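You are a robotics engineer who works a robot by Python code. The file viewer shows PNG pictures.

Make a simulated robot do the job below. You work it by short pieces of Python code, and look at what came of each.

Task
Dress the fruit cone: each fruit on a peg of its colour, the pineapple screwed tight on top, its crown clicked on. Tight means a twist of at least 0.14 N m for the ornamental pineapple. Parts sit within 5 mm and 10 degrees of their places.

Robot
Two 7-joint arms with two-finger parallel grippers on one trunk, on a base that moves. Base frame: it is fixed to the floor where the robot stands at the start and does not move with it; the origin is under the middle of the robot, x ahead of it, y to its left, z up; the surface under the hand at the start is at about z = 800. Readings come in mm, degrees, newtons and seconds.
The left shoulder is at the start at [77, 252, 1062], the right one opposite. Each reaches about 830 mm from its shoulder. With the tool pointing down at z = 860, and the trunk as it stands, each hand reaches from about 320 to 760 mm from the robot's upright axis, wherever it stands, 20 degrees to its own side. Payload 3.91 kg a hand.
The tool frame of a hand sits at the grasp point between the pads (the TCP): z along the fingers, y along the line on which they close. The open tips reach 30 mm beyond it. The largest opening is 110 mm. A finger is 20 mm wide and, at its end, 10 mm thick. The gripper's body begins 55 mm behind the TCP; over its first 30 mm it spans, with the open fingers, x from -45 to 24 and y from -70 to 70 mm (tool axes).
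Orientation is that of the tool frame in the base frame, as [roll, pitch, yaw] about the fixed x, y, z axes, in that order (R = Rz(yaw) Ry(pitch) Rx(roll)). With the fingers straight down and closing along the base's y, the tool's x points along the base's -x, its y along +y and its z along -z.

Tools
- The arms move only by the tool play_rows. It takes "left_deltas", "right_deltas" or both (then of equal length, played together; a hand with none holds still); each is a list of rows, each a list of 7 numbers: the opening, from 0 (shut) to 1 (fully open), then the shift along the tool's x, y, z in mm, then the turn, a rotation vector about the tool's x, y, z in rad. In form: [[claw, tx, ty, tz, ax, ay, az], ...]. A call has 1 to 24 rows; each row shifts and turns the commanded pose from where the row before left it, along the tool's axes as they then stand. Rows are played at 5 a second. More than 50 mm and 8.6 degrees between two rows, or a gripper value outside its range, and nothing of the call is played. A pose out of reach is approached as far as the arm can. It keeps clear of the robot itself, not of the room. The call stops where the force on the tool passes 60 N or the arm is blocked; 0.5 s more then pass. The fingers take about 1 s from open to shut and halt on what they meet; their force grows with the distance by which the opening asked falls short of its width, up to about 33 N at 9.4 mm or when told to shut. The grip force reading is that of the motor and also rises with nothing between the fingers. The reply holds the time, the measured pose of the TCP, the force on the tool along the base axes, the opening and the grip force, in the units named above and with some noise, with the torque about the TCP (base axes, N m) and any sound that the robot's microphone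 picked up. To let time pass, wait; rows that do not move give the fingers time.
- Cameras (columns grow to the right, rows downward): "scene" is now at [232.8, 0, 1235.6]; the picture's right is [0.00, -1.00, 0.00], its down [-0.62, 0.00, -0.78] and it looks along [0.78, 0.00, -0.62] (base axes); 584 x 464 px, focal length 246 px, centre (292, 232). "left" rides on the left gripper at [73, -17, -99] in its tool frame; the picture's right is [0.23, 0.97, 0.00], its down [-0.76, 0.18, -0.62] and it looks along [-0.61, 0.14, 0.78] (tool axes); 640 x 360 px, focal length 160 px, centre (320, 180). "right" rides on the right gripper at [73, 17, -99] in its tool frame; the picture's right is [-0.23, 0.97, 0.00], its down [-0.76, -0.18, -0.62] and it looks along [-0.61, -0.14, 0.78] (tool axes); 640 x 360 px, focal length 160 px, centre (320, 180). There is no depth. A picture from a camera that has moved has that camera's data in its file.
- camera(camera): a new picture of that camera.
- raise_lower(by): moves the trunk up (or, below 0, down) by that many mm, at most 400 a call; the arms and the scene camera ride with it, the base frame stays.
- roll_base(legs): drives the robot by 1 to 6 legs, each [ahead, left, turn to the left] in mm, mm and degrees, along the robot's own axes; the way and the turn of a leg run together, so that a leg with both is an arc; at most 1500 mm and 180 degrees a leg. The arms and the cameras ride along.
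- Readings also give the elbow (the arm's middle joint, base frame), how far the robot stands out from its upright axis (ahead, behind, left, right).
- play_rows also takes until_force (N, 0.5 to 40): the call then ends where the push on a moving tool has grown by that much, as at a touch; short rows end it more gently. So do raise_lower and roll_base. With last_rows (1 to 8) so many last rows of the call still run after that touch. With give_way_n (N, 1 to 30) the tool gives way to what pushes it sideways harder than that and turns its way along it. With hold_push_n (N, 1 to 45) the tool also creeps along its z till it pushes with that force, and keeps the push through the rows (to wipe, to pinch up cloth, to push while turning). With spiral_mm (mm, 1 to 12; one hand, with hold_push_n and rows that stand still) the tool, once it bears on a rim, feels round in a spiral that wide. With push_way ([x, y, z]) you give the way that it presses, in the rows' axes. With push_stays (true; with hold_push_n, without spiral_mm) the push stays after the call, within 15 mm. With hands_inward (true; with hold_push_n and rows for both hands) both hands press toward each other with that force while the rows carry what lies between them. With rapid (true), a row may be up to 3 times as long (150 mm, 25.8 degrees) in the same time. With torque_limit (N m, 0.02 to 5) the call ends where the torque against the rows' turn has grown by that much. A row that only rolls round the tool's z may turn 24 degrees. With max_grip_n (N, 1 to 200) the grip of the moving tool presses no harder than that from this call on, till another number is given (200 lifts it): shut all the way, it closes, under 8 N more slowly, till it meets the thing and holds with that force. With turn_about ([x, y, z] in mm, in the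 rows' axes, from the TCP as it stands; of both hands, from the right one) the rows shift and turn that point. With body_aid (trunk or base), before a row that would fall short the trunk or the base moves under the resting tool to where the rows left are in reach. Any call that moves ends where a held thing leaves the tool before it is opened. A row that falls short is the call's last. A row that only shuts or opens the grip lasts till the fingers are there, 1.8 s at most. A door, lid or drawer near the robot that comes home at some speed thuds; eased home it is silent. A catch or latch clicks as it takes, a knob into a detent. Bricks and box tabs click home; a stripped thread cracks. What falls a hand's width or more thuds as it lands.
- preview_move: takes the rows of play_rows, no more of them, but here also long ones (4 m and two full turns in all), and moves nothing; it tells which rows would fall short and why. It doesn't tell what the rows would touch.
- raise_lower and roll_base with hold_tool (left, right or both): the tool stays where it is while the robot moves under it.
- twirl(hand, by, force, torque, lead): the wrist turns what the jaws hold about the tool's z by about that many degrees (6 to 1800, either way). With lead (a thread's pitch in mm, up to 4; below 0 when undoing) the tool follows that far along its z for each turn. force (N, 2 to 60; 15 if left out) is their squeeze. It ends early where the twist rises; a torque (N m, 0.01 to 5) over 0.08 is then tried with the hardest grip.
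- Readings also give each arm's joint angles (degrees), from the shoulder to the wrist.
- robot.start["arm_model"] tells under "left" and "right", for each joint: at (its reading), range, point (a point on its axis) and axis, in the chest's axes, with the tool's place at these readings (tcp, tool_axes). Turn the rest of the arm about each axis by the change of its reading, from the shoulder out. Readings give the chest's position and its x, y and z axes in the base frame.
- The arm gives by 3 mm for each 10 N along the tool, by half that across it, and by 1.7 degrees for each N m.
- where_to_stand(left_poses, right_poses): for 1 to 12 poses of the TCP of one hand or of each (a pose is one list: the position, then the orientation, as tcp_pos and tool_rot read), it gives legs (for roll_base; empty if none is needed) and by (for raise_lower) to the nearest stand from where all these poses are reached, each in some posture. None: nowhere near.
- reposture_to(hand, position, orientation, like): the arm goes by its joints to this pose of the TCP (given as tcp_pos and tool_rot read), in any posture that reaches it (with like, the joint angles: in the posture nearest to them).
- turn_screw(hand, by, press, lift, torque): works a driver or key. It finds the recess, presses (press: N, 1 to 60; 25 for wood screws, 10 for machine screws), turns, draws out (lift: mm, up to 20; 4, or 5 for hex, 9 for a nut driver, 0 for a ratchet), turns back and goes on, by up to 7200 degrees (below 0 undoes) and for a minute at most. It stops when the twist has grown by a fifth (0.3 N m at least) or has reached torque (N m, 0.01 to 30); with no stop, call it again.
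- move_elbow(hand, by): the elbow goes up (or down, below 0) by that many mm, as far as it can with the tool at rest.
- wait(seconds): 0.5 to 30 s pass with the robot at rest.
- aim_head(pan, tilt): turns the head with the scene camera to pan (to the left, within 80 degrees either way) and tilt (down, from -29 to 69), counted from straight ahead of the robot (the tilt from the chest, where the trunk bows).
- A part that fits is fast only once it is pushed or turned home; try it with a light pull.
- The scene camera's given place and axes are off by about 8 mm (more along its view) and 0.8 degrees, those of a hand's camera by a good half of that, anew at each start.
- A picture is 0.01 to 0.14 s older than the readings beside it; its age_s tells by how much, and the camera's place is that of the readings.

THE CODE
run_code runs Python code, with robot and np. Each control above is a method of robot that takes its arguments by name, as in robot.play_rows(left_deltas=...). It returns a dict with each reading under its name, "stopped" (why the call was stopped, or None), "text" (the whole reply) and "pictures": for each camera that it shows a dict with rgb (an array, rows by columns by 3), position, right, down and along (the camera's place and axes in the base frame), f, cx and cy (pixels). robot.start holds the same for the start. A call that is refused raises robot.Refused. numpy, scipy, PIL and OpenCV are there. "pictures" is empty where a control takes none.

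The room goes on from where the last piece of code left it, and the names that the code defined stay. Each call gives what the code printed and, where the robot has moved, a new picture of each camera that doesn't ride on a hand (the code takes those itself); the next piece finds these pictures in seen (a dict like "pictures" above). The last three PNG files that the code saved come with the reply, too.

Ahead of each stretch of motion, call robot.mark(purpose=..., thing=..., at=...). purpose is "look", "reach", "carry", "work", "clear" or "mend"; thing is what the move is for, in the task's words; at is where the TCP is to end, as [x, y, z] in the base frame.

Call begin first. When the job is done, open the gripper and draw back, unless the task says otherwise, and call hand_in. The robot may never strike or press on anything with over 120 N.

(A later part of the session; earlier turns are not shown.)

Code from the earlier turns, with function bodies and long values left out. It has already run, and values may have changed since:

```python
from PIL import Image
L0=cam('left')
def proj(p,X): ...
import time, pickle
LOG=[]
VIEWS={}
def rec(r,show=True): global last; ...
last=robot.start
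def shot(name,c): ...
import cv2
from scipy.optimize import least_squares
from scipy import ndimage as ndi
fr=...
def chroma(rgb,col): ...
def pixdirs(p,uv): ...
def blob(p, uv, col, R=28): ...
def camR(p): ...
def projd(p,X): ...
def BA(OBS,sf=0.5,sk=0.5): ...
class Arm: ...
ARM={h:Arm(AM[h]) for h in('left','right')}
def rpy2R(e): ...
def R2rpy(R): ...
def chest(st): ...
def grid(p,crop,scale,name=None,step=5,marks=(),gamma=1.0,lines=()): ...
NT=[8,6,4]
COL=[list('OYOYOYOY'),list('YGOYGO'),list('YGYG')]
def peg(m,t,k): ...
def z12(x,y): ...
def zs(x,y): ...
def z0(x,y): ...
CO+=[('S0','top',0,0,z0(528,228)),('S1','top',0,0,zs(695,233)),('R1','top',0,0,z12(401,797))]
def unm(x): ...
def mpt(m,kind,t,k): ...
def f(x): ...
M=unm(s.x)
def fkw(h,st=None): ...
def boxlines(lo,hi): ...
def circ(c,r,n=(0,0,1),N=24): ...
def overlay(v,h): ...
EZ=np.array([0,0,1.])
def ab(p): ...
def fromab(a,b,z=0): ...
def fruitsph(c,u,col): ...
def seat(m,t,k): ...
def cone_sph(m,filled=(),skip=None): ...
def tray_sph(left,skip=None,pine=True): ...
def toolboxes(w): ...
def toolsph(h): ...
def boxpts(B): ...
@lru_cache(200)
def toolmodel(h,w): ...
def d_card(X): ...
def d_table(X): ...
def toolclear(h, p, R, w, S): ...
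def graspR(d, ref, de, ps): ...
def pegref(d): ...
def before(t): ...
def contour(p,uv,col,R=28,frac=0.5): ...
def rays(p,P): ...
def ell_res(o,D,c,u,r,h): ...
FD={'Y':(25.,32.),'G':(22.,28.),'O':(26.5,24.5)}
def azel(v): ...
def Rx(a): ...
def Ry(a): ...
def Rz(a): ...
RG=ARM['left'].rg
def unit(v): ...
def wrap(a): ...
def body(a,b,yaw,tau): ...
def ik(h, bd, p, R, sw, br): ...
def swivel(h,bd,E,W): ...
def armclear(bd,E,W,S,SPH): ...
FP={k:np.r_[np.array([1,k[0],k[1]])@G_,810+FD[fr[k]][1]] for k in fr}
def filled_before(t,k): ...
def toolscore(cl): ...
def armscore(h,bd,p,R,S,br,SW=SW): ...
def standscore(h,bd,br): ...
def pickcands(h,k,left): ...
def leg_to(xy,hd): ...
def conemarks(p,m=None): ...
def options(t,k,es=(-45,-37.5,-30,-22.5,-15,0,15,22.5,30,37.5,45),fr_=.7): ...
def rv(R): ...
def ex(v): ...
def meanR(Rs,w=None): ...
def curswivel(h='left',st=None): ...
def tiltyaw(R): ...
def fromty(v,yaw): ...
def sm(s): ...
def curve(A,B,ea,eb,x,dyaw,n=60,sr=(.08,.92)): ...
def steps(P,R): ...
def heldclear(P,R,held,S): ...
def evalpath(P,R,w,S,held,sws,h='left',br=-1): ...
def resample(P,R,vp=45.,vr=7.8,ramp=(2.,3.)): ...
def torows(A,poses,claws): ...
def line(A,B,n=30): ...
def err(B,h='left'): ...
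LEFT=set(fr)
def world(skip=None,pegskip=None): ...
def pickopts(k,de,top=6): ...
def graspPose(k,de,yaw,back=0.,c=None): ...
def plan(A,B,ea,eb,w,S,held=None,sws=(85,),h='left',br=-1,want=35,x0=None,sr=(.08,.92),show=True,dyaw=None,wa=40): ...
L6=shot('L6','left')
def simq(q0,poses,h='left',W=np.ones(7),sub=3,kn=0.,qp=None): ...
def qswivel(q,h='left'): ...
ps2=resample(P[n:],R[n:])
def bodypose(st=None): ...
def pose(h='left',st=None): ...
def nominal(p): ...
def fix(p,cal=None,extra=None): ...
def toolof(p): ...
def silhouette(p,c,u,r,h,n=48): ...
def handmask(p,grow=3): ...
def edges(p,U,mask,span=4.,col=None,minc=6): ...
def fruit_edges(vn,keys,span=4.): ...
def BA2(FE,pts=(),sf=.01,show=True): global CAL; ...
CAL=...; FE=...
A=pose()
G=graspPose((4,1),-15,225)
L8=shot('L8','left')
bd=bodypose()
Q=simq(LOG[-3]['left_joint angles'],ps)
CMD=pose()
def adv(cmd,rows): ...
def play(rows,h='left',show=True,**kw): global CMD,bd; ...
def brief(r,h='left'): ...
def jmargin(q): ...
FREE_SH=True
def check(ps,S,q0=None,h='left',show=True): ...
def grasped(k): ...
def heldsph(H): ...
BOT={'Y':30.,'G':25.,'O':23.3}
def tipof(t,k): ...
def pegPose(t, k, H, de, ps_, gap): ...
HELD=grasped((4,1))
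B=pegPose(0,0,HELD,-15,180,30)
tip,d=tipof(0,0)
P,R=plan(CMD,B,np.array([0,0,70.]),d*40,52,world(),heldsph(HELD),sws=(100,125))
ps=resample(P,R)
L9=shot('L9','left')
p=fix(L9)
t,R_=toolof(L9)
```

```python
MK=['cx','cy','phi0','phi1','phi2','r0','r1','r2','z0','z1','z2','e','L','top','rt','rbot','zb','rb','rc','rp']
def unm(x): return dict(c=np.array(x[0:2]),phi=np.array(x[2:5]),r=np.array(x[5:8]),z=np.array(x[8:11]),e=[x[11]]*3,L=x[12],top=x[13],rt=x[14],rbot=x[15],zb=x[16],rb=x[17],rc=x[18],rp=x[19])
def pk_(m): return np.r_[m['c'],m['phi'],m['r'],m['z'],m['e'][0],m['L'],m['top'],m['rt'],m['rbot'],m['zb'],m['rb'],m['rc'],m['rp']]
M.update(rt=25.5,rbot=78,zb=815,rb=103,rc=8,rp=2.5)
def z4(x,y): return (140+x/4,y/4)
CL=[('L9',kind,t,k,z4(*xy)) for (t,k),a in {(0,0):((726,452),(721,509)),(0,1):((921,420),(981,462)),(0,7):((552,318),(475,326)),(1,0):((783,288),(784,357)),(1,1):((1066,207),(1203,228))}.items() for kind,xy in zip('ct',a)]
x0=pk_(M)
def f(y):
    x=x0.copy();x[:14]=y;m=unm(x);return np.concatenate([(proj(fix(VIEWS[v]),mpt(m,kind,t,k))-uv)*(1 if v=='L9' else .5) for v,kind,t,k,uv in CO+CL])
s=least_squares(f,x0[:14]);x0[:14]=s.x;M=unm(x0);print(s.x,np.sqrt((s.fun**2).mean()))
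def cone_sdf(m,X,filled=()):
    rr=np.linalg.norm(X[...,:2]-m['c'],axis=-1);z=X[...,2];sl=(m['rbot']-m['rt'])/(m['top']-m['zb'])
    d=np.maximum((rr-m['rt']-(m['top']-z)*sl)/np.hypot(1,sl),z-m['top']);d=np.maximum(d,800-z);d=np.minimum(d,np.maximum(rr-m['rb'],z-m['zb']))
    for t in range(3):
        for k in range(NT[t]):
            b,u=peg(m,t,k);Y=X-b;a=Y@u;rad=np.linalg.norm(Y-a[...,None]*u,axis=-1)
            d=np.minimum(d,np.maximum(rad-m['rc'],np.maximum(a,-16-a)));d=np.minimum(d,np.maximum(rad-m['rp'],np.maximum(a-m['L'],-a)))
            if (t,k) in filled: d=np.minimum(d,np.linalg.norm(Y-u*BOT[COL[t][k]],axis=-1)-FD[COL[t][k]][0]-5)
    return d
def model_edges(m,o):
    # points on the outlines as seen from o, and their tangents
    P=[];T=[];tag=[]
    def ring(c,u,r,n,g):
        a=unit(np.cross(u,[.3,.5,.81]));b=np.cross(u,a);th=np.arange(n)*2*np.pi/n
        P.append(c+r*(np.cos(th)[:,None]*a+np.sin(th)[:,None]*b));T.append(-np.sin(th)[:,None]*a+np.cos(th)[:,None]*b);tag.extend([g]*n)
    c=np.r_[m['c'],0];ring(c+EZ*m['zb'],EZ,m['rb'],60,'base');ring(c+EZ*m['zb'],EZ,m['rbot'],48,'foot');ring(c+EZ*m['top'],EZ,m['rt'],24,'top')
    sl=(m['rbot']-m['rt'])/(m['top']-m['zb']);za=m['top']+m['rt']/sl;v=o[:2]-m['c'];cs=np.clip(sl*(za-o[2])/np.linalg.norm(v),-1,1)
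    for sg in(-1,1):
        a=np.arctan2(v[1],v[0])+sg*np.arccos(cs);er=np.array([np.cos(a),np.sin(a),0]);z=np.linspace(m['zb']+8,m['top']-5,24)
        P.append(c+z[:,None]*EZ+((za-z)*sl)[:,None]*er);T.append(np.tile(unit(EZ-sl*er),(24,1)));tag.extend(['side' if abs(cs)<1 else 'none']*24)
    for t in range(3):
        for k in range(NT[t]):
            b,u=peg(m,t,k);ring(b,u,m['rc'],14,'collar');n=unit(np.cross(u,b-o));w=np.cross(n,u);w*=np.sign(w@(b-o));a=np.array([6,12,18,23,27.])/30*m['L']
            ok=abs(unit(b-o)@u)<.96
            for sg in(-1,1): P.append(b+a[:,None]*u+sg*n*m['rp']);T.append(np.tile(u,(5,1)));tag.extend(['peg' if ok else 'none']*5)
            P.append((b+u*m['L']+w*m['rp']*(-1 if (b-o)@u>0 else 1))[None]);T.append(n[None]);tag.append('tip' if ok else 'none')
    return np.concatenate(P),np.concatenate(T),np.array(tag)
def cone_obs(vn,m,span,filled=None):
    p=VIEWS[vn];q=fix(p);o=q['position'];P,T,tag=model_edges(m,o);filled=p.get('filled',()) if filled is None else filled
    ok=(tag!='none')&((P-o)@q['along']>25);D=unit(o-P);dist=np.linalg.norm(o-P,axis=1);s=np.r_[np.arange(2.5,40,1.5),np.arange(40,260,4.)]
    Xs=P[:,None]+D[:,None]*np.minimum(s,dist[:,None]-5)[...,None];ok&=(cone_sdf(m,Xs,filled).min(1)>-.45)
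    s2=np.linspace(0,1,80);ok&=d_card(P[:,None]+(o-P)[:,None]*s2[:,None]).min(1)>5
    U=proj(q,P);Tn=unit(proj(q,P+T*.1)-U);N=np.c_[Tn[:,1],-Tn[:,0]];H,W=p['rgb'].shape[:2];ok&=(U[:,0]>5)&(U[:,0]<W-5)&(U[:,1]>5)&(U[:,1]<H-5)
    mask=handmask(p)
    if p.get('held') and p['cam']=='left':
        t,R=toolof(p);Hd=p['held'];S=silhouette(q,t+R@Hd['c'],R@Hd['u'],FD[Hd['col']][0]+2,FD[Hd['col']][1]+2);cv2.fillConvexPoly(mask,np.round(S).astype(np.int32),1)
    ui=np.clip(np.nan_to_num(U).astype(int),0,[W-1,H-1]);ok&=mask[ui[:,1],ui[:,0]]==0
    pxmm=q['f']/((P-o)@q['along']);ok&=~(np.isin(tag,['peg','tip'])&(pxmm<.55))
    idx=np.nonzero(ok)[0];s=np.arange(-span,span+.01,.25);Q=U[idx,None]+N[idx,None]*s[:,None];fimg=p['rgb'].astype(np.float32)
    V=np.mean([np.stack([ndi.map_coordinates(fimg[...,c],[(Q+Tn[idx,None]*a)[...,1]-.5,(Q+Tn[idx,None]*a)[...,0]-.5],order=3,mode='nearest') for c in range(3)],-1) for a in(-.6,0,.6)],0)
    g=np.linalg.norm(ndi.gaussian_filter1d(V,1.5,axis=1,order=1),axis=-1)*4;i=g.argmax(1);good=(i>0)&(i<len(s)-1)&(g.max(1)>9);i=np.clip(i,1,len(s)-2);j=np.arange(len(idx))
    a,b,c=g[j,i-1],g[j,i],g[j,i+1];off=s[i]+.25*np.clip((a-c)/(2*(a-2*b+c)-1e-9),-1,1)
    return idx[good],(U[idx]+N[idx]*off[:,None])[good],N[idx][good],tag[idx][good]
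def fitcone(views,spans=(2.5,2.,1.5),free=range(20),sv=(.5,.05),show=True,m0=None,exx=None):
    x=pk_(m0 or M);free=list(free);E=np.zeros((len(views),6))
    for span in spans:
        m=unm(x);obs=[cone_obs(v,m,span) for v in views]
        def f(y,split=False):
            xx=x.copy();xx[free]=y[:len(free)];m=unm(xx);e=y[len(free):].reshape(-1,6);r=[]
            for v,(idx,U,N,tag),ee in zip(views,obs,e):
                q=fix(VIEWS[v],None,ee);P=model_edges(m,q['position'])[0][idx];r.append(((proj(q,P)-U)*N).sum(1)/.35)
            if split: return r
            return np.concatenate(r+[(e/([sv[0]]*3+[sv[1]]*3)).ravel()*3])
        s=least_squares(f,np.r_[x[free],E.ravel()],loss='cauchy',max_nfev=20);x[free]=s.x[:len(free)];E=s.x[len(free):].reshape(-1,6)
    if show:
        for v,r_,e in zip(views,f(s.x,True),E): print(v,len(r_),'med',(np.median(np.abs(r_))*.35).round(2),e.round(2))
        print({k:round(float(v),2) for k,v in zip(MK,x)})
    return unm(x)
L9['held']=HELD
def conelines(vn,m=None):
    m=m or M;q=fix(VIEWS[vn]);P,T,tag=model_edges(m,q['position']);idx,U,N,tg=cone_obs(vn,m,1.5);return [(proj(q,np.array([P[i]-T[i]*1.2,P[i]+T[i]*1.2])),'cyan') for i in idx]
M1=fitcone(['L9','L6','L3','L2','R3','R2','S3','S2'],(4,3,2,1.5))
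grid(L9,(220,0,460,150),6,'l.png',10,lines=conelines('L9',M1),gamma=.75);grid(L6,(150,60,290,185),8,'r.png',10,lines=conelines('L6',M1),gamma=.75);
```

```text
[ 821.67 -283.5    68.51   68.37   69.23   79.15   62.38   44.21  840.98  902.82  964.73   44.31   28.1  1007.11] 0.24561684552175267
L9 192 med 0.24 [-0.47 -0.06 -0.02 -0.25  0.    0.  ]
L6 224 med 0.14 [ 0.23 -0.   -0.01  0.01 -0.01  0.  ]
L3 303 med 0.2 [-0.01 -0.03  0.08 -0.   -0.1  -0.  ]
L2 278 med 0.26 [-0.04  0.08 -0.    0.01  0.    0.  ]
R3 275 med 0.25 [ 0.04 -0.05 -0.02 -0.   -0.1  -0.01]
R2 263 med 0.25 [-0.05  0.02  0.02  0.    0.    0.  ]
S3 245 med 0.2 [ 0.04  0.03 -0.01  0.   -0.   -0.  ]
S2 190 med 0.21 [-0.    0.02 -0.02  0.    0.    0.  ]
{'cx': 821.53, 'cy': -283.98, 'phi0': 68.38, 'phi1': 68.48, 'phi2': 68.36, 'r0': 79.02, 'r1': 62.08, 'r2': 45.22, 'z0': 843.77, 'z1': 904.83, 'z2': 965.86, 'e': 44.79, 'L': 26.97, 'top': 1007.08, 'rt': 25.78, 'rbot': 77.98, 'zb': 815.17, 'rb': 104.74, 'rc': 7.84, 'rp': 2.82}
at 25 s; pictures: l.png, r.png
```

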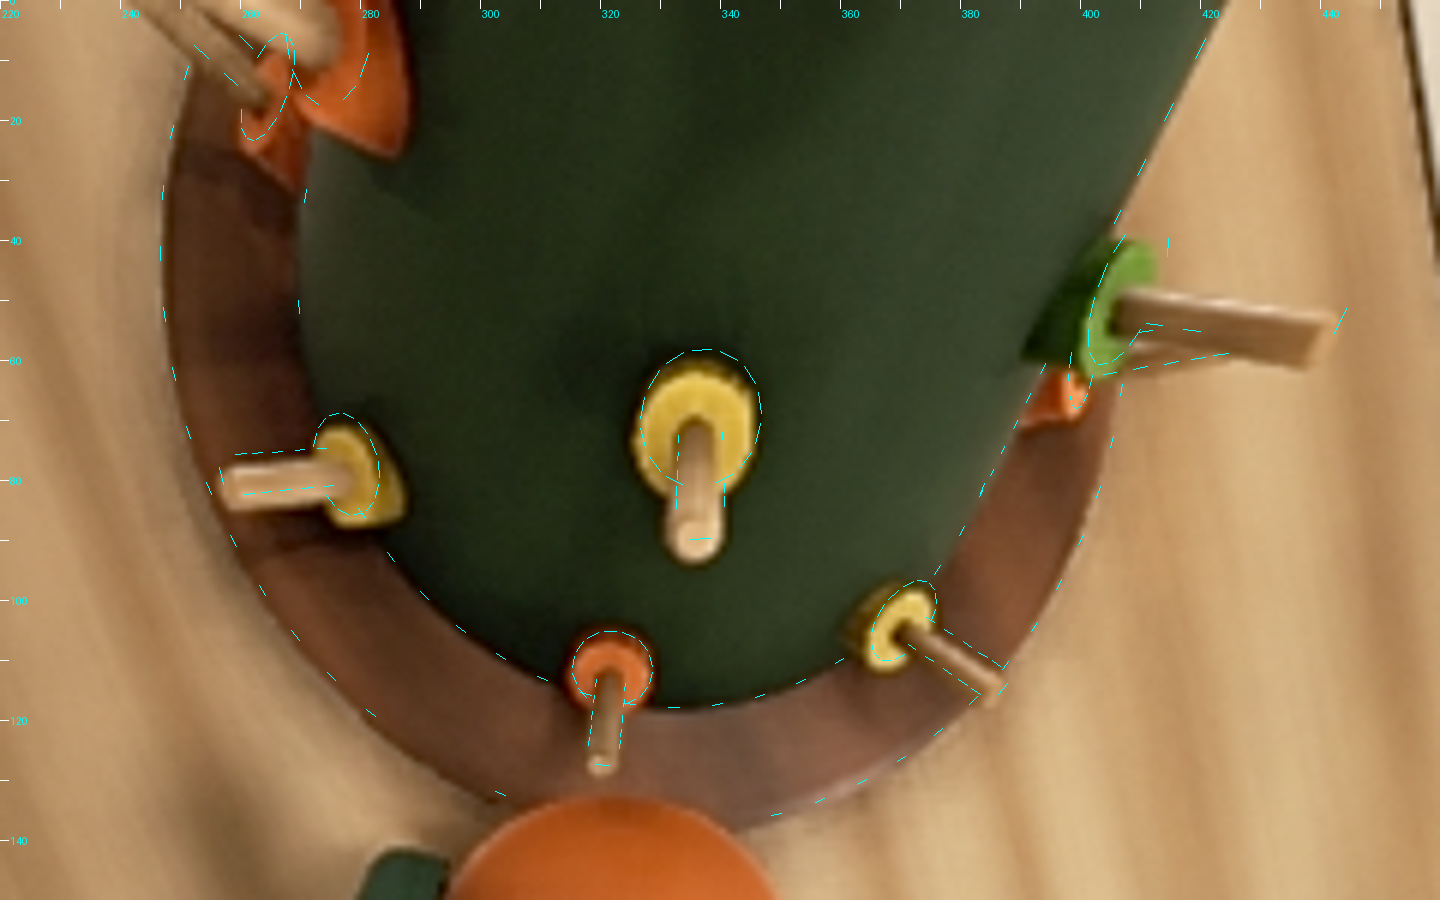

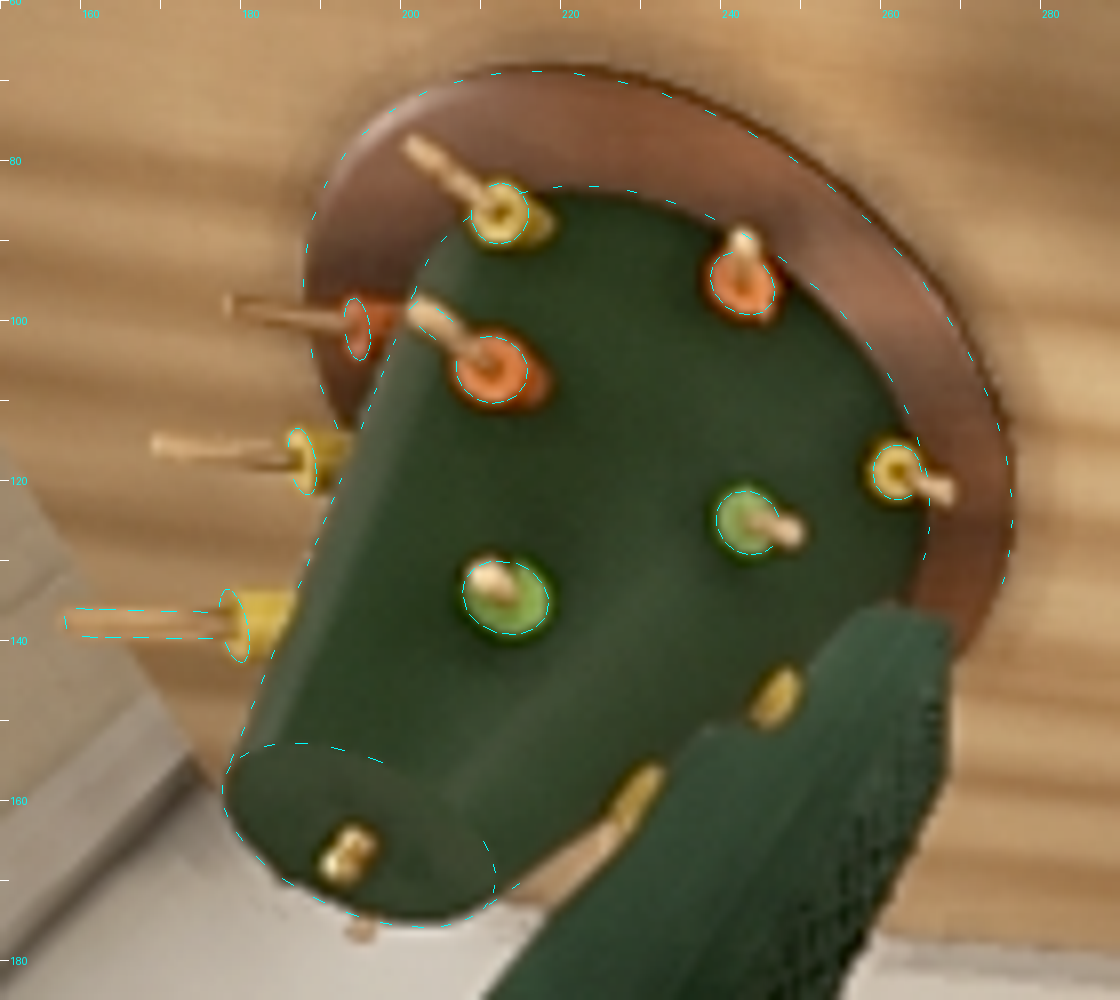

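```python
L9b=shot('L9b','left');L9b['held']=HELD;print(L9['position'],L9b['position'],L9['along'],L9b['along'],L9['age_s'],L9b['age_s'])
g1=cv2.cvtColor(L9['rgb'],cv2.COLOR_RGB2GRAY).astype(np.float32);g2=cv2.cvtColor(L9b['rgb'],cv2.COLOR_RGB2GRAY).astype(np.float32)
print('shift',cv2.phaseCorrelate(g1[10:130,230:460],g2[10:130,230:460]))
st=L9['state'];t,R_,_,_=fkw('left',st);Rr=rpy2R(st['left_tool_rot']);print(R_.T@(L9['position']-t),R2rpy(R_.T@camR(L9)),np.array(st['left_tcp_pos'])-t,np.degrees(rv(Rr@R_.T)),np.array(st['chest position'])-bodypose(st)[0])
M=M1
def rob(r): return np.sign(r)*np.sqrt(np.log1p(r*r))
from scipy.sparse import lil_matrix
def joint(FE,cviews,span=2.,sf=.01,sv=(.5,.04),show=True,E0=None):
    global CAL,M
    keys=sorted({k for v in FE for k in FE[v]});vs=sorted(set(FE)|set(cviews));cs=['scene','left','right']
    sg={'scene':[6,6,12,.6,.6,.6,sf,1],'left':[3,3,5,.4,.4,.4,sf,1],'right':[3,3,5,.4,.4,.4,sf,1]}
    co={v:cone_obs(v,M,span) for v in cviews};n1=24+6*len(vs);n2=n1+3*len(keys)
    def un(x): return {c:x[8*i:8*i+8] for i,c in enumerate(cs)},x[24:n1].reshape(-1,6),dict(zip(keys,x[n1:n2].reshape(-1,3))),dict(zip('YGO',x[n2:n2+6].reshape(3,2))),unm(x[n2+6:])
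    cache={}
    def viewres(v,i,x):
        cal,exx,X,sz,m=un(x);c=VIEWS[v]['cam'];ks=list(FE.get(v,{}));out=[]
        q=None
        for part in('f','c'):
            if part=='f' and not ks or part=='c' and v not in co: out.append(np.zeros(0));continue
            key=(v,part,cal[c].tobytes(),exx[i].tobytes(),x[n1:n2+6].tobytes() if part=='f' else x[n2+6:].tobytes())
            if key not in cache:
                q=q or fix(VIEWS[v],cal,exx[i])
                if part=='f': rr=np.concatenate([ell_res(*rays(q,FE[v][k]),X[k],EZ,*sz[fr[k]])*q['f']/((X[k]-q['position'])@q['along']) for k in ks])
                else:
                    idx,U,N,tag=co[v];rr=((proj(q,model_edges(m,q['position'])[0][idx])-U)*N).sum(1)
                if len(cache)>5000: cache.clear()
                cache[key]=rr
            out.append(cache[key])
        return out
    def f(x):
        cal,exx,X,sz,m=un(x);r=[]
        for i,v in enumerate(vs):
            a,b=viewres(v,i,x);r+=[rob(a/.35)*.5,rob(b/.4)*.6]
        for c in cs: r.append(cal[c]/sg[c])
        r.append((exx/([sv[0]]*3+[sv[1]]*3)).ravel())
        for col in 'YGO':
            z=np.array([X[k][2] for k in keys if fr[k]==col]);r.append((z-z.mean())/.1)
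        r.append((m['phi']-m['phi'].mean())/.02);r.append([(m['e'][0]-45)/.1])
        return np.concatenate(r)
    x0=np.r_[np.concatenate([CAL[c] for c in cs]),np.zeros(6*len(vs)),np.concatenate([FP[k] for k in keys]),np.concatenate([FD[c] for c in 'YGO']),pk_(M)]
    s=least_squares(f,x0,max_nfev=14,x_scale='jac');cal,exx,X,sz,m=un(s.x)
    if show:
        for i,v in enumerate(vs):
            a,b=viewres(v,i,s.x);print(v,len(a),len(b),*[np.median(np.abs(z)).round(2) if len(z) else '-' for z in(a,b)],exx[i].round(2))
        print(cal,sz,{k:round(float(v),2) for k,v in zip(MK,pk_(m))},'cost',s.cost)
    CAL=cal;M=m;FP.update(X);FD.update({k:tuple(v) for k,v in sz.items()});return dict(zip(vs,exx))
FE['L8']=fruit_edges('L8',[k for k in fr],2.)
t0=time.time();CV=['L9','L6','L3','L2','R3','R2','R1','S3','S2','S1']
E_=joint(FE,CV,3.,show=False);E_=joint(FE,CV,2.);print(time.time()-t0)
```

```text
[ 882.2 -167.4 1040.2] [ 882.2 -167.4 1040.2] [-0.09  0.19 -0.98] [-0.09  0.19 -0.98] 0.042 0.042
shift ((0.022502196780479267, 0.005571567635854535), 0.9979533019330766)
[ 73.3  -15.58 -98.45] [-38.7   -0.03  76.78] [-1.27  0.16 -1.06] [ 0.09 -0.02 -0.06] [ 0.85 -0.16  0.46]
L0 398 0 0.13 - [-0.47  0.01 -0.25 -0.    0.03  0.  ]
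L1 699 0 0.12 - [ 0.15  0.17 -0.14  0.01 -0.    0.02]
L2 710 278 0.12 0.27 [-0.18  0.05 -0.33 -0.02  0.02  0.01]
L3 576 304 0.13 0.21 [ 0.24 -0.15  0.33 -0.   -0.02  0.  ]
L6 628 225 0.14 0.19 [ 0.21 -0.13 -0.06  0.02 -0.   -0.03]
L7 389 0 0.16 - [0.24 0.09 0.27 0.   0.   0.  ]
L8 190 0 0.15 - [-0.11  0.01  0.14 -0.   -0.01  0.  ]
L9 0 213 - 0.23 [-0.07 -0.14  0.2   0.    0.   -0.  ]
R0 537 0 0.13 - [-0.05  0.03  0.13  0.02 -0.   -0.  ]
R1 603 264 0.11 0.31 [ 0.03  0.04 -0.28 -0.03  0.01  0.  ]
R2 0 262 - 0.27 [-0.2  -0.   -0.09  0.    0.01  0.01]
R3 0 275 - 0.29 [ 0.26 -0.02  0.1   0.   -0.02 -0.01]
S0 776 0 0.12 - [-0.11  0.04  0.19  0.01 -0.01  0.01]
S1 834 132 0.12 0.2 [ 0.07 -0.06  0.02 -0.    0.   -0.  ]
S2 94 186 0.09 0.26 [ 0.01 -0.01 -0.11  0.    0.01 -0.01]
S3 0 242 - 0.2 [-0.    0.07 -0.13  0.    0.01  0.  ]
{'scene': array([ -4.24,   9.3 , -17.6 ,  -0.79,  -0.18,  -0.31,  -0.  ,  -0.  ]), 'left': array([-0.97, -0.82, -0.61,  0.09,  0.02,  0.11,  0.  ,  0.  ]), 'right': array([ 2.89, -2.39, 11.83, -0.28, -0.35,  0.19, -0.  ,  0.  ])} {'Y': array([24.72, 31.29]), 'G': array([22.22, 27.59]), 'O': array([26.22, 23.69])} {'cx': 821.34, 'cy': -283.62, 'phi0': 68.47, 'phi1': 68.47, 'phi2': 68.47, 'r0': 78.92, 'r1': 62.05, 'r2': 45.06, 'z0': 841.69, 'z1': 902.32, 'z2': 963.38, 'e': 45.0, 'L': 27.08, 'top': 1004.73, 'rt': 25.82, 'rbot': 77.69, 'zb': 812.66, 'rb': 104.73, 'rc': 7.78, 'rp': 2.88} cost 616.6766721880132
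154.69418621063232
at 25 s; pictures: none, as the robot has not moved
```

```python
def localize(vn,spans=(3,2,1.5),sv=(1.2,.08)):
    p=VIEWS[vn];base=p.get('nom0') or p.get('nom') or nominal(p);p['nom0']=base;p['nom']=base;e=np.zeros(6)
    def setp(e): p['nom']=(base[0]+e[:3],ex(np.radians(e[3:]))@base[1])
    for span in spans:
        idx,U,N,tag=cone_obs(vn,M,span);P=model_edges(M,fix(p)['position'])[0][idx];w=np.where(np.isin(tag,['peg','collar','tip']),1,.6)
        def f(e):
            setp(e);return np.r_[rob(((proj(fix(p),P)-U)*N).sum(1)/.4)*.6*w,e/([sv[0]]*3+[sv[1]]*3)]
        e=least_squares(f,e).x;setp(e)
    r=((proj(fix(p),P)-U)*N).sum(1);print(' localize',vn,len(r),'med',np.median(np.abs(r)).round(2),'shift',e.round(2));return toolof(p)
def measure_held(vn,H):
    p=VIEWS[vn];q=fix(p);t,R=toolof(p);c=H['c'].copy();u=H['u'].copy();r,h=FD[H['col']]
    for span in(4,2):
        U=silhouette(q,t+R@c,R@u,r,h,72);E=edges(p,U,handmask(p,1),span,H['col'],5)
        o,D=rays(q,E);f=lambda x:np.r_[rob(ell_res(o,D,t+R@x,R@u,r,h)/.3)*.6,(x-H['c'])/[1.5,.7,1.]]
        c=least_squares(f,c).x
    res=ell_res(o,D,t+R@c,R@u,r,h);msg=''
    if H['col']=='O':
        uv=proj(q,t+R@(c+u*h));x0,y0=int(uv[0])-8,int(uv[1])-8;pat=p['rgb'][y0:y0+17,x0:x0+17].astype(float);s=pat[...,0]-pat[...,1]
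        dark=np.clip(ndi.grey_closing(s,size=9)-s,0,None)
        if dark.max()>15:
            w=np.clip(dark-dark.max()*.4,0,None);yy,xx=np.mgrid[:17,:17];m=np.array([(w*xx).sum(),(w*yy).sum()])/w.sum()+.5+[x0,y0]
            a=unit(np.cross(u,[0,1,0]));g=lambda y:unit(u+a*y[0]+np.array([0,1,0])*y[1])
            y=least_squares(lambda y:np.r_[(proj(q,t+R@(c+g(y)*(h+.2)))-m)/.4,y/.03],[0,0]).x;msg=f'mark off {(m-uv).round(1)} tilt {np.degrees(y).round(1)}';u=g(y)
    print(' held',len(E),'med',np.median(np.abs(res)).round(2),'c',c.round(2),'moved',(c-H['c']).round(2),msg);return dict(H,c=c,u=u)
p_,R_=pose('left',L8['state']);c=R_.T@(FP[4,1]-p_);print('grasp-based',c);HELD['c']=c*[1,0,1]
H1=measure_held('L9',HELD);T9=localize('L9')
tip,d=tipof(0,0);hole=T9[0]+T9[1]@(H1['c']-H1['u']*BOT['O']);v=hole-tip;print('along',v@d,'side',v-d*(v@d),'angle',np.degrees(np.arccos((T9[1]@H1['u'])@d)))
print('pose diff',T9[0]-pose()[0],T9[0]-CMD[0])
grid(L9,(220,0,460,200),6,'l.png',10,lines=conelines('L9')+[(silhouette(fix(L9),T9[0]+T9[1]@H1['c'],T9[1]@H1['u'],*FD['O']),'cyan')],gamma=.75);
```

```text
grasp-based [ 2.08  0.95 17.88]
 held 46 med 0.31 c [ 1.55  0.38 18.88] moved [-0.53  0.38  1.  ] mark off [0.1 5.1] tilt [-9.1  2.4]
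 localize L9 213 med 0.22 shift [-0.03 -0.27  0.15  0.02  0.01 -0.01]
along 31.871092718664325 side [-4.5  -3.9   5.28] angle 9.092029025623027
pose diff [-0.13 -0.16  0.21] [-0.31 -0.09  1.54]
at 25 s; pictures: l.png
```

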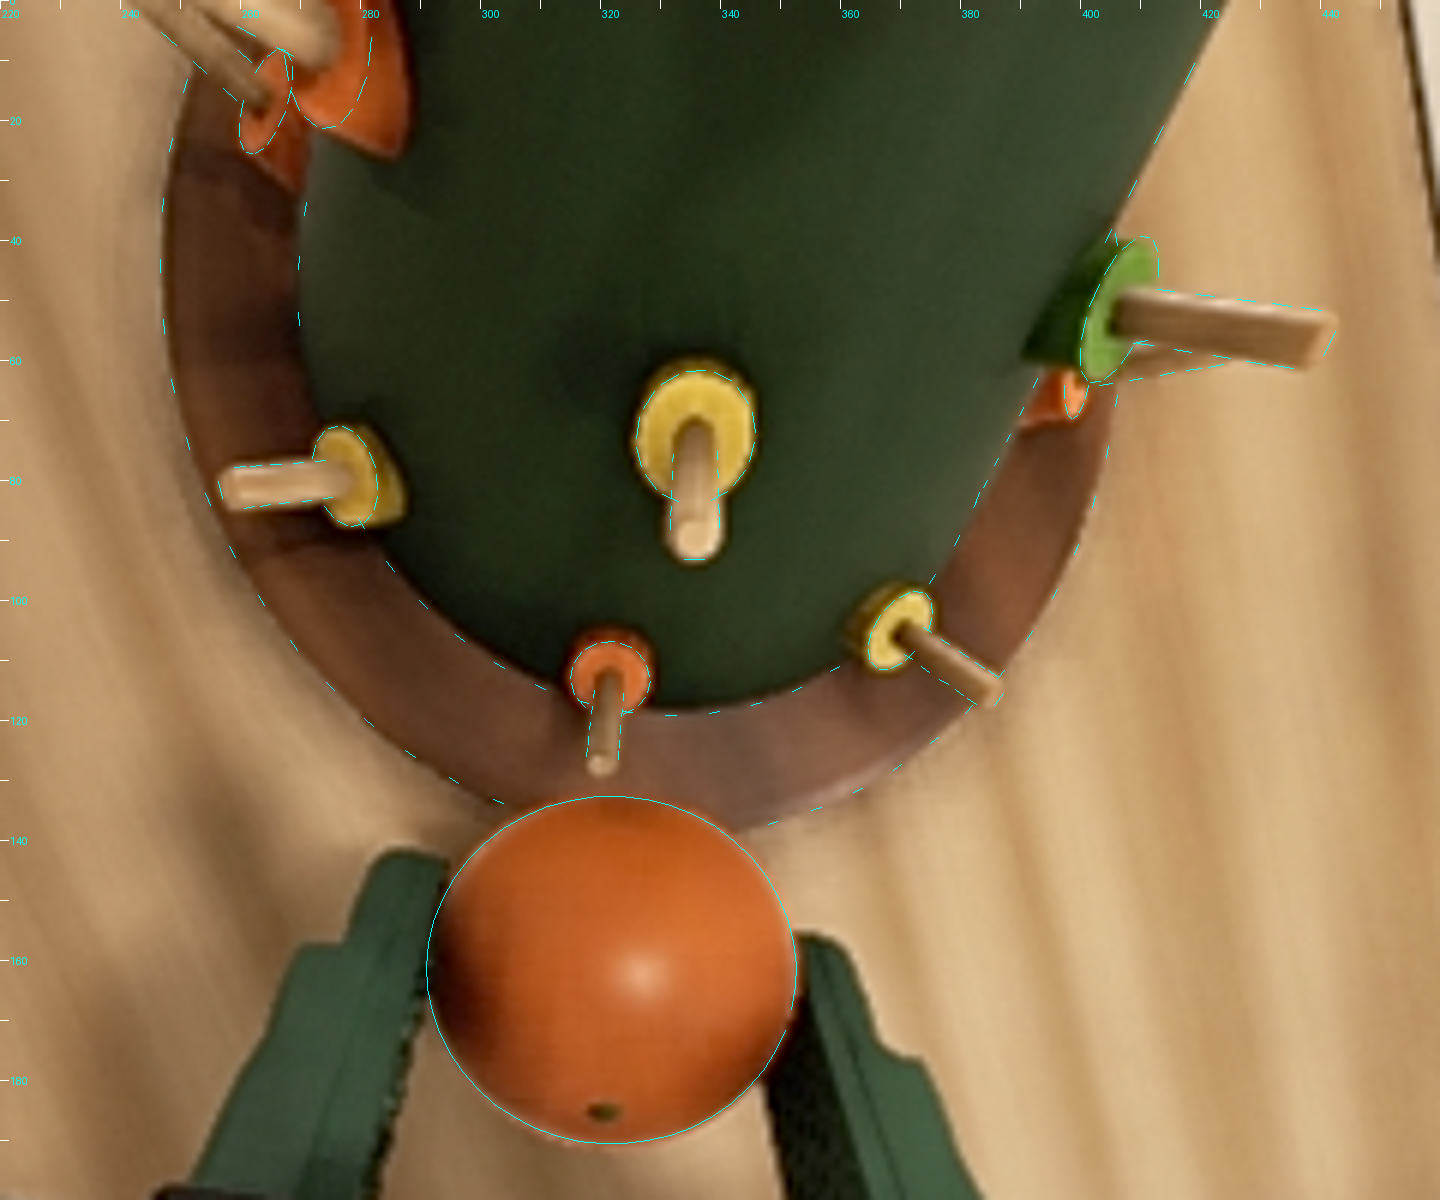

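```python
def measure_held(vn,H):
    p=VIEWS[vn];q=fix(p);t,R=toolof(p);c=H['c'].copy();u=H['u'].copy();r,h=FD[H['col']]
    for span in(4,2):
        U=silhouette(q,t+R@c,R@u,r,h,72);E=edges(p,U,handmask(p,1),span,H['col'],5)
        o,D=rays(q,E);f=lambda x:np.r_[rob(ell_res(o,D,t+R@x,R@u,r,h)/.3)*.6,(x-H['c'])/[1.5,.7,1.]]
        c=least_squares(f,c).x
    res=ell_res(o,D,t+R@c,R@u,r,h);msg=''
    if H['col']=='O':
        uv=proj(q,t+R@(c+u*h));x0,y0=int(uv[0])-8,int(uv[1])-8;s=p['rgb'][y0:y0+17,x0:x0+17,0].astype(float);yy,xx=np.mgrid[:17,:17]
        inside=ell_res(*rays(q,np.c_[xx.ravel()+x0+.5,yy.ravel()+y0+.5]),t+R@c,R@u,r,h).reshape(17,17)<-1.2
        dark=np.clip(ndi.grey_closing(s,size=7)-s,0,None)*inside
        if dark.max()>20:
            w=np.clip(dark-dark.max()*.4,0,None);m=np.array([(w*xx).sum(),(w*yy).sum()])/w.sum()+.5+[x0,y0]
            a=unit(np.cross(u,[0,1,0]));g=lambda y:unit(u+a*y[0]+np.array([0,1,0])*y[1])
            y=least_squares(lambda y:np.r_[(proj(q,t+R@(c+g(y)*h))-m)/.4,y/.02],[0,0]).x;msg=f'mark off {(m-uv).round(1)} tilt {np.degrees(y).round(1)}'
            if np.linalg.norm(y)>.03: u=g(y);msg+=' (used)'
    print(' held',len(E),'med',np.median(np.abs(res)).round(2),'c',c.round(2),'moved',(c-H['c']).round(2),msg);return dict(H,c=c,u=u)
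H1=measure_held('L9',HELD)
hole=T9[0]+T9[1]@(H1['c']-H1['u']*BOT['O']);v=hole-tip;print('along',v@d,'side',v-d*(v@d),'angle',np.degrees(np.arccos((T9[1]@H1['u'])@d)))
def fingerlines(vn):
    p=VIEWS[vn];t,R=toolof(p);return [(proj(fix(p),l@R.T+t),'red') for lo,hi in toolboxes(p['state'][p['cam']+'_opening'])[:2] for l in boxlines(lo,hi)]
a=grid(L0,(220,120,420,200),7,None,10,lines=fingerlines('L0'),gamma=.7);b=grid(L9,(220,120,420,200),7,None,10,lines=fingerlines('L9'),gamma=.7)
im=Image.new('RGB',(1400,1120));im.paste(a,(0,0));im.paste(b,(0,560));im.save('l.png')
```

```text
held 46 med 0.29 c [ 1.56  0.39 18.89] moved [-0.52  0.39  1.  ] mark off [0.1 0.4] tilt [-0.6  0.3]
along 31.569028234614525 side [-4.52 -1.13  2.71] angle 0.3940440023983942
at 25 s; pictures: l.png
```

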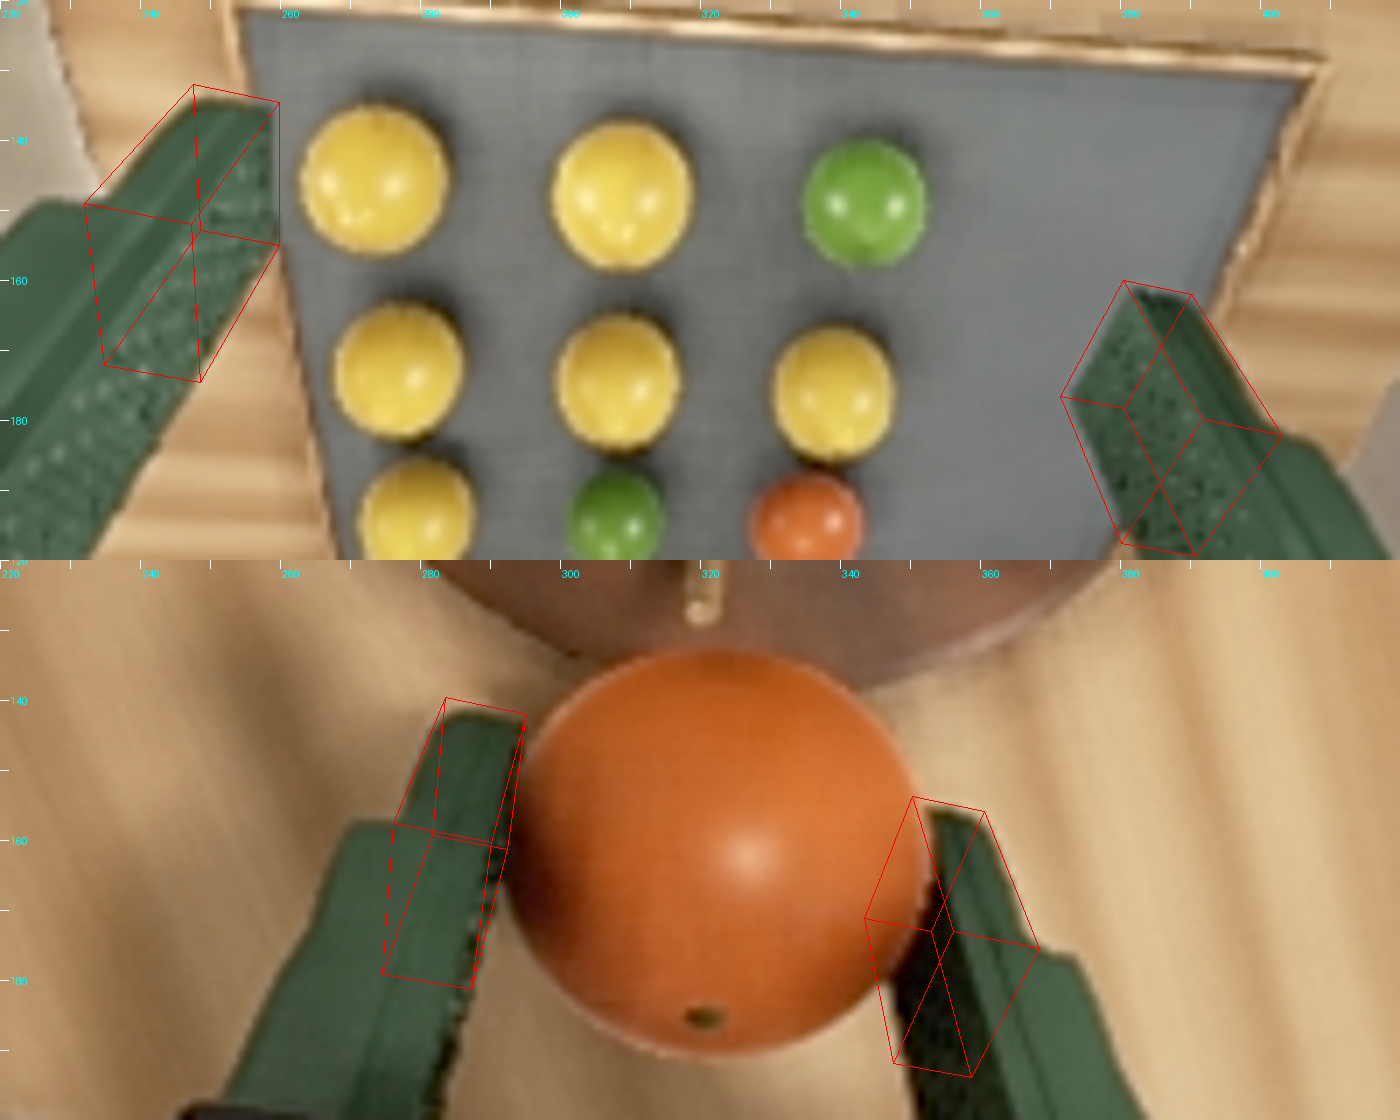

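```python
HELD=H1;OFF=T9[0]-pose()[0]
def holepos(t,k,H,off=None):
    p,R=pose();tip,d=tipof(t,k);v=p+(OFF if off is None else off)+R@(H['c']-H['u']*BOT[H['col']])-tip;return round(float(v@d),1),(v-d*(v@d)).round(1)
def insert_rows(T,t,k,H,gaps):
    # T: where the tool really is now, as the picture has it; the rows go to the given gaps on the peg's line
    tip,d=tipof(t,k);u=T[1]@H['u'];ax=np.cross(u,d);R=ex(ax)@T[1] if np.linalg.norm(ax)>.012 else T[1]
    return torows(T,[(tip+d*(g+BOT[H['col']])-R@H['c'],R) for g in gaps],0)
rows=insert_rows(T9,0,0,HELD,[16,8,3,-2,-7,-12,-17,-22,-26,-29])
robot.mark(purpose='work',thing='orange',at=pegPose(0,0,HELD,-15,180,-27)[0].round().tolist())
r=play(rows,until_force=6);print(holepos(0,0,HELD));print(r['text'][-400:])
L10=shot('L10','left');L10['held']=HELD;S10=shot('S10','scene')
a=grid(L10,(200,20,460,220),4,'l.png',10,gamma=.75);b=grid(S10,(80,240,230,360),7,'s.png',10,gamma=.75)
```

```text
t 28.2 p [ 860.9 -184.9  871.7] e 0.3 1.7 0.6 | 0.45 0.27 0.0 F [1.0, 1.3, 1.2] T [0.01, -0.01, -0.04] open 50.4 sw 114 q 89 56 -111 63 133 -60 81 | stop: None 
(-28.3, array([ 0.5,  1. , -1.1]))
ow: [366.9, -838.1, 1327.6]
left joints allow a turn about the tool's z of: [260.0, -100.0]
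trunk travel left (down, up): [-497.0, 17.0]
robot x, y, heading: [237.6, -362.8, -24.8]
stands out: [550.0, 280.0, 603.0, 452.0]
chest position: [235.0, -364.0, 1248.0]
chest axes: [[0.8903, -0.4089, -0.2006], [0.4174, 0.9087, -0.0001], [0.1824, -0.0837, 0.9797]]
head pan, tilt: [0.1, 38.7]
stops so far: 1
at 28 s; pictures: scene, l.png, s.png
```

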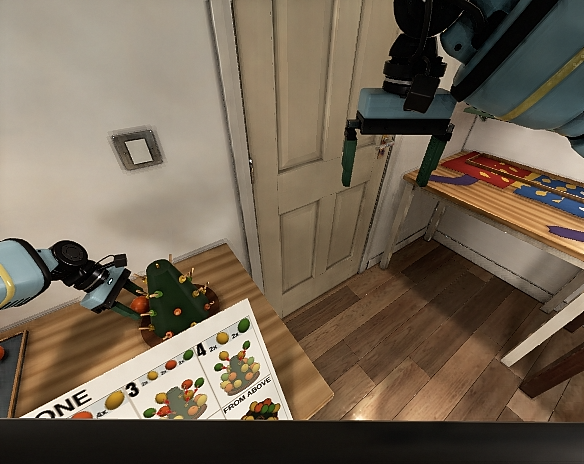

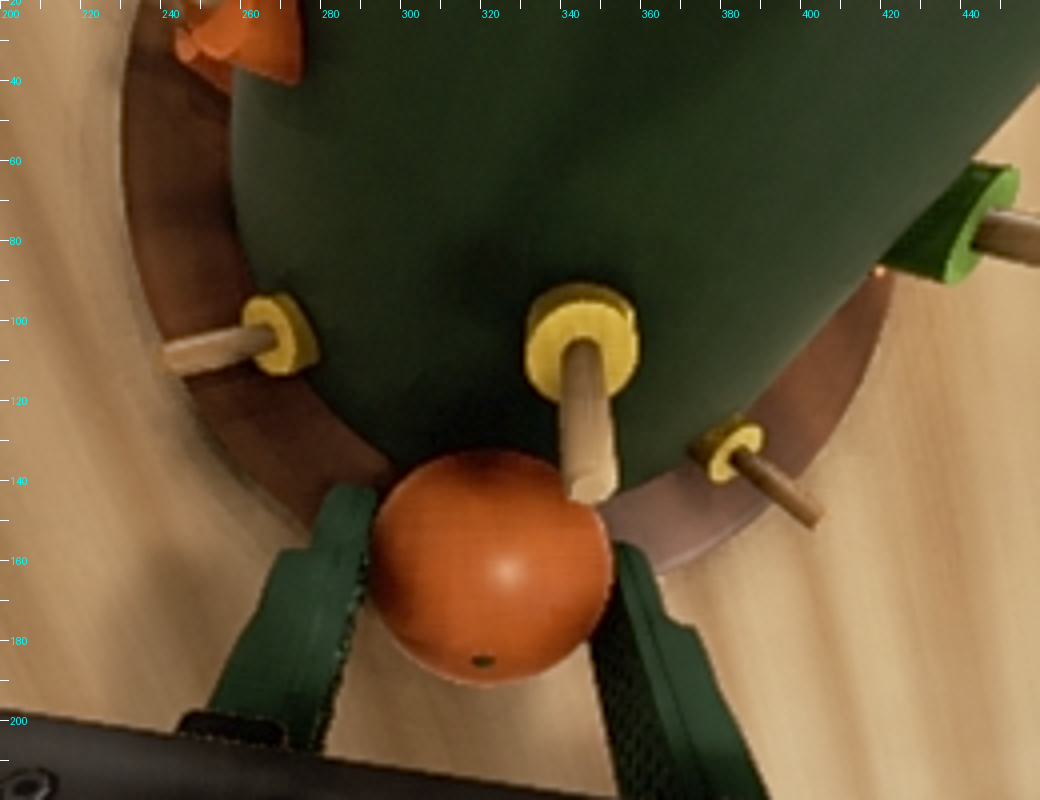

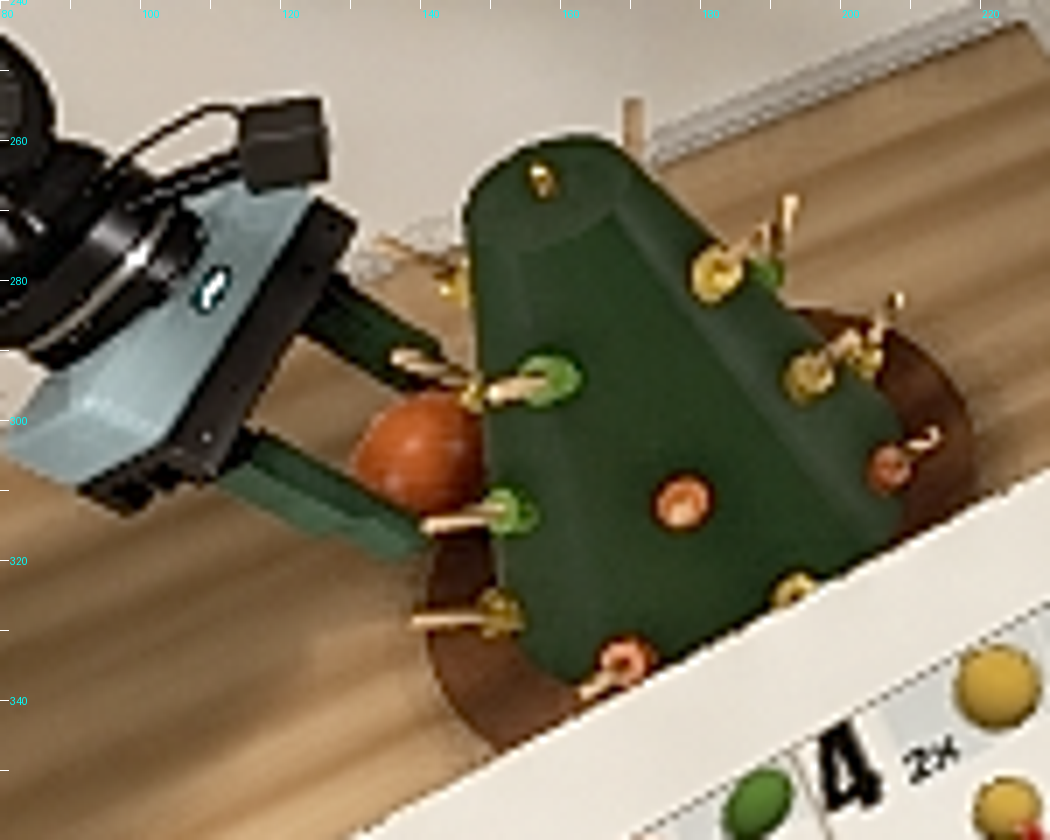

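```python
def along_rows(d,steps_,claw=0):
    R=CMD[1];v=R.T@d;return [[claw,*map(float,v*s),0,0,0] for s in steps_]
r=play(along_rows(d,[-1.5]*6),until_force=10);print(holepos(0,0,HELD),np.array(r['left_contact_force'])@d);print(r['text'][-300:])
L11=shot('L11','left');L11['held']=HELD;H2=measure_held('L11',HELD);T=localize('L11')
v=T[0]+T[1]@(H2['c']-H2['u']*BOT['O'])-tip;print(v@d,v-d*(v@d))
```

```text
t 29.7 p [ 861.8 -185.4  872.1] e 0.0 0.0 0.0 | 0.0 0.0 0.0 F [-1.4, 0.5, -0.4] T [0.03, 0.05, -0.08] open 50.4 sw 114 q 89 56 -110 62 133 -60 81 | stop: stopped in row 5 (left hand): the force on the tool changed by as much as was asked; the commanded pose now lies on the row's line, as far along as the tool got {'stopped in row 5 (left hand)': "the force on the tool changed by as much as was asked; the commanded pose now lies on the row's line, as far along as the tool got"}
(-28.2, array([ 1.3,  0.4, -0.8])) -0.3173108298456242

chest axes: [[0.8901, -0.4091, -0.2009], [0.4176, 0.9086, -0.0002], [0.1826, -0.0838, 0.9796]]
head pan, tilt: [0.1, 38.7]
stops so far: 1
stopped in row 5 (left hand): the force on the tool changed by as much as was asked; the commanded pose now lies on the row's line, as far along as the tool got
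 held 45 med 0.26 c [ 1.4   0.85 19.82] moved [-0.16  0.46  0.94] mark off [-0.2  0.9] tilt [-1.3  0.1]
 localize L11 161 med 0.33 shift [-0.32  0.04 -0.01  0.    0.02  0.01]
-29.379685305866225 [ 0.5   1.05 -1.16]
at 30 s; pictures: scene
```

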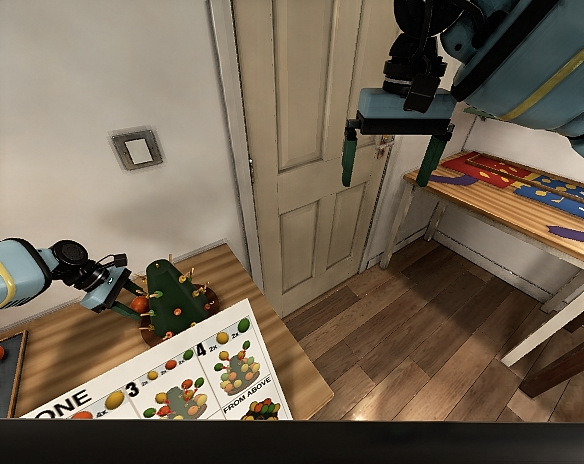

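```python
r=play(along_rows(d,[.7]*4+[0,0]),until_force=2.5);print(holepos(0,0,HELD),np.array(r['left_contact_force'])@d)
```

```text
t 31.0 p [ 861.5 -184.3  873.2] e -1.0 -0.8 -0.9 | -0.01 -0.09 0.1 F [-1.3, -0.9, -0.7] T [0.0, 0.01, 0.0] open 50.4 sw 113 q 89 56 -110 62 133 -60 81 | stop: None {'left_mean force': [-0.72, 0.34, -0.53]}
(-26.8, array([ 0.7,  0.5, -0.7])) -1.424371531507644
at 31 s; pictures: scene
```

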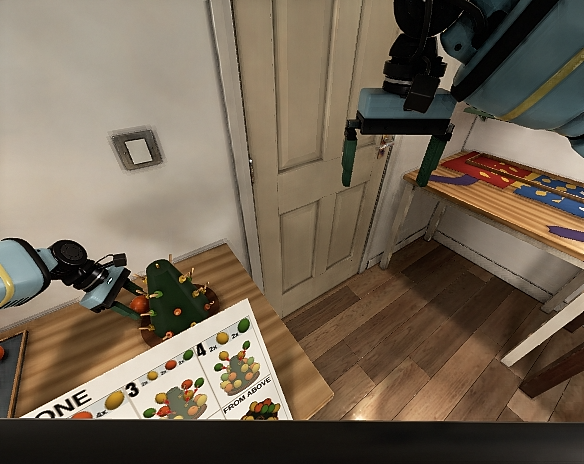

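```python
r=play(along_rows(d,[1.]*3+[0,0,0]),until_force=3);print(holepos(0,0,HELD),np.array(r['left_contact_force'])@d,np.array(r.get('left_mean force',[0,0,0]))@d)
L12=shot('L12','left');L12['held']=HELD;H2=measure_held('L12',HELD);T=localize('L12')
v=T[0]+T[1]@(HELD['c']-HELD['u']*BOT['O'])-tip;print(v@d,v-d*(v@d))
```

```text
t 32.8 p [ 863.  -181.7  875.7] e -0.2 -0.1 -0.5 | -0.12 -0.08 0.12 F [0.1, -0.3, 1.1] T [-0.05, 0.03, -0.04] open 50.4 sw 113 q 89 56 -110 62 133 -61 81 | stop: None {'left_mean force': [-0.76, -0.26, 0.74]}
(-22.9, array([ 1.3,  0.5, -0.9])) 0.6064064760870953 0.15495678031977164
 held 48 med 0.23 c [ 1.5   0.78 19.82] moved [-0.06  0.39  0.93] mark off [-0.2  1. ] tilt [-1.5  0.1]
 localize L12 167 med 0.3 shift [-0.7  -0.53 -0.5  -0.    0.01 -0.02]
-23.966589153557514 [ 0.77  0.7  -0.94]
at 33 s; pictures: scene
```

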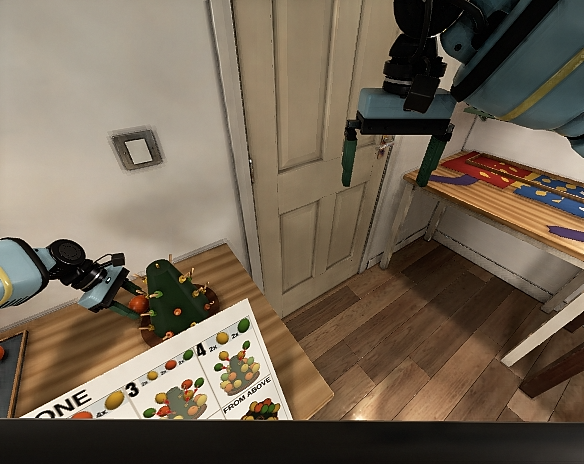

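```python
r=play(along_rows(d,[-2,-2]+[-1.5]*6+[0]),until_force=19);print(holepos(0,0,HELD),np.array(r['left_contact_force'])@d)
L13=shot('L13','left');L13['held']=HELD;H2=measure_held('L13',HELD);T=localize('L13')
v=T[0]+T[1]@(HELD['c']-HELD['u']*BOT['O'])-tip;print(v@d,v-d*(v@d))
R13=shot('R13','right');S13=shot('S13','scene');R13['filled']=S13['filled']={(0,0)}
m=fitcone(['R13','S13'],(2,1.5),free=[0,1,2,3,4],sv=(.2,.02))
```

```text
t 34.8 p [ 861.3 -185.4  872.1] e 1.4 4.8 5.0 | -0.2 -0.13 0.29 F [1.2, 8.9, 12.2] T [-0.03, 0.11, -0.1] open 50.4 sw 113 q 89 56 -110 62 133 -60 82 | stop: None 
(-28.3, array([ 1.1,  0.3, -0.7])) 14.792053097378
 held 47 med 0.25 c [ 1.35  0.91 19.84] moved [-0.21  0.52  0.96] mark off [-0.3  0.9] tilt [-1.3 -0.1]
 localize L13 162 med 0.32 shift [-0.22  0.23 -0.23  0.02  0.01  0.01]
-28.553772207007018 [ 0.82  0.73 -0.98]
R13 275 med 0.28 [-0.01  0.03  0.01  0.   -0.    0.  ]
S13 230 med 0.19 [ 0.01 -0.03 -0.01 -0.    0.   -0.  ]
{'cx': 821.55, 'cy': -283.66, 'phi0': 68.62, 'phi1': 68.55, 'phi2': 68.31, 'r0': 78.92, 'r1': 62.05, 'r2': 45.06, 'z0': 841.69, 'z1': 902.32, 'z2': 963.38, 'e': 45.0, 'L': 27.08, 'top': 1004.73, 'rt': 25.82, 'rbot': 77.69, 'zb': 812.66, 'rb': 104.73, 'rc': 7.78, 'rp': 2.88}
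at 35 s; pictures: scene
```

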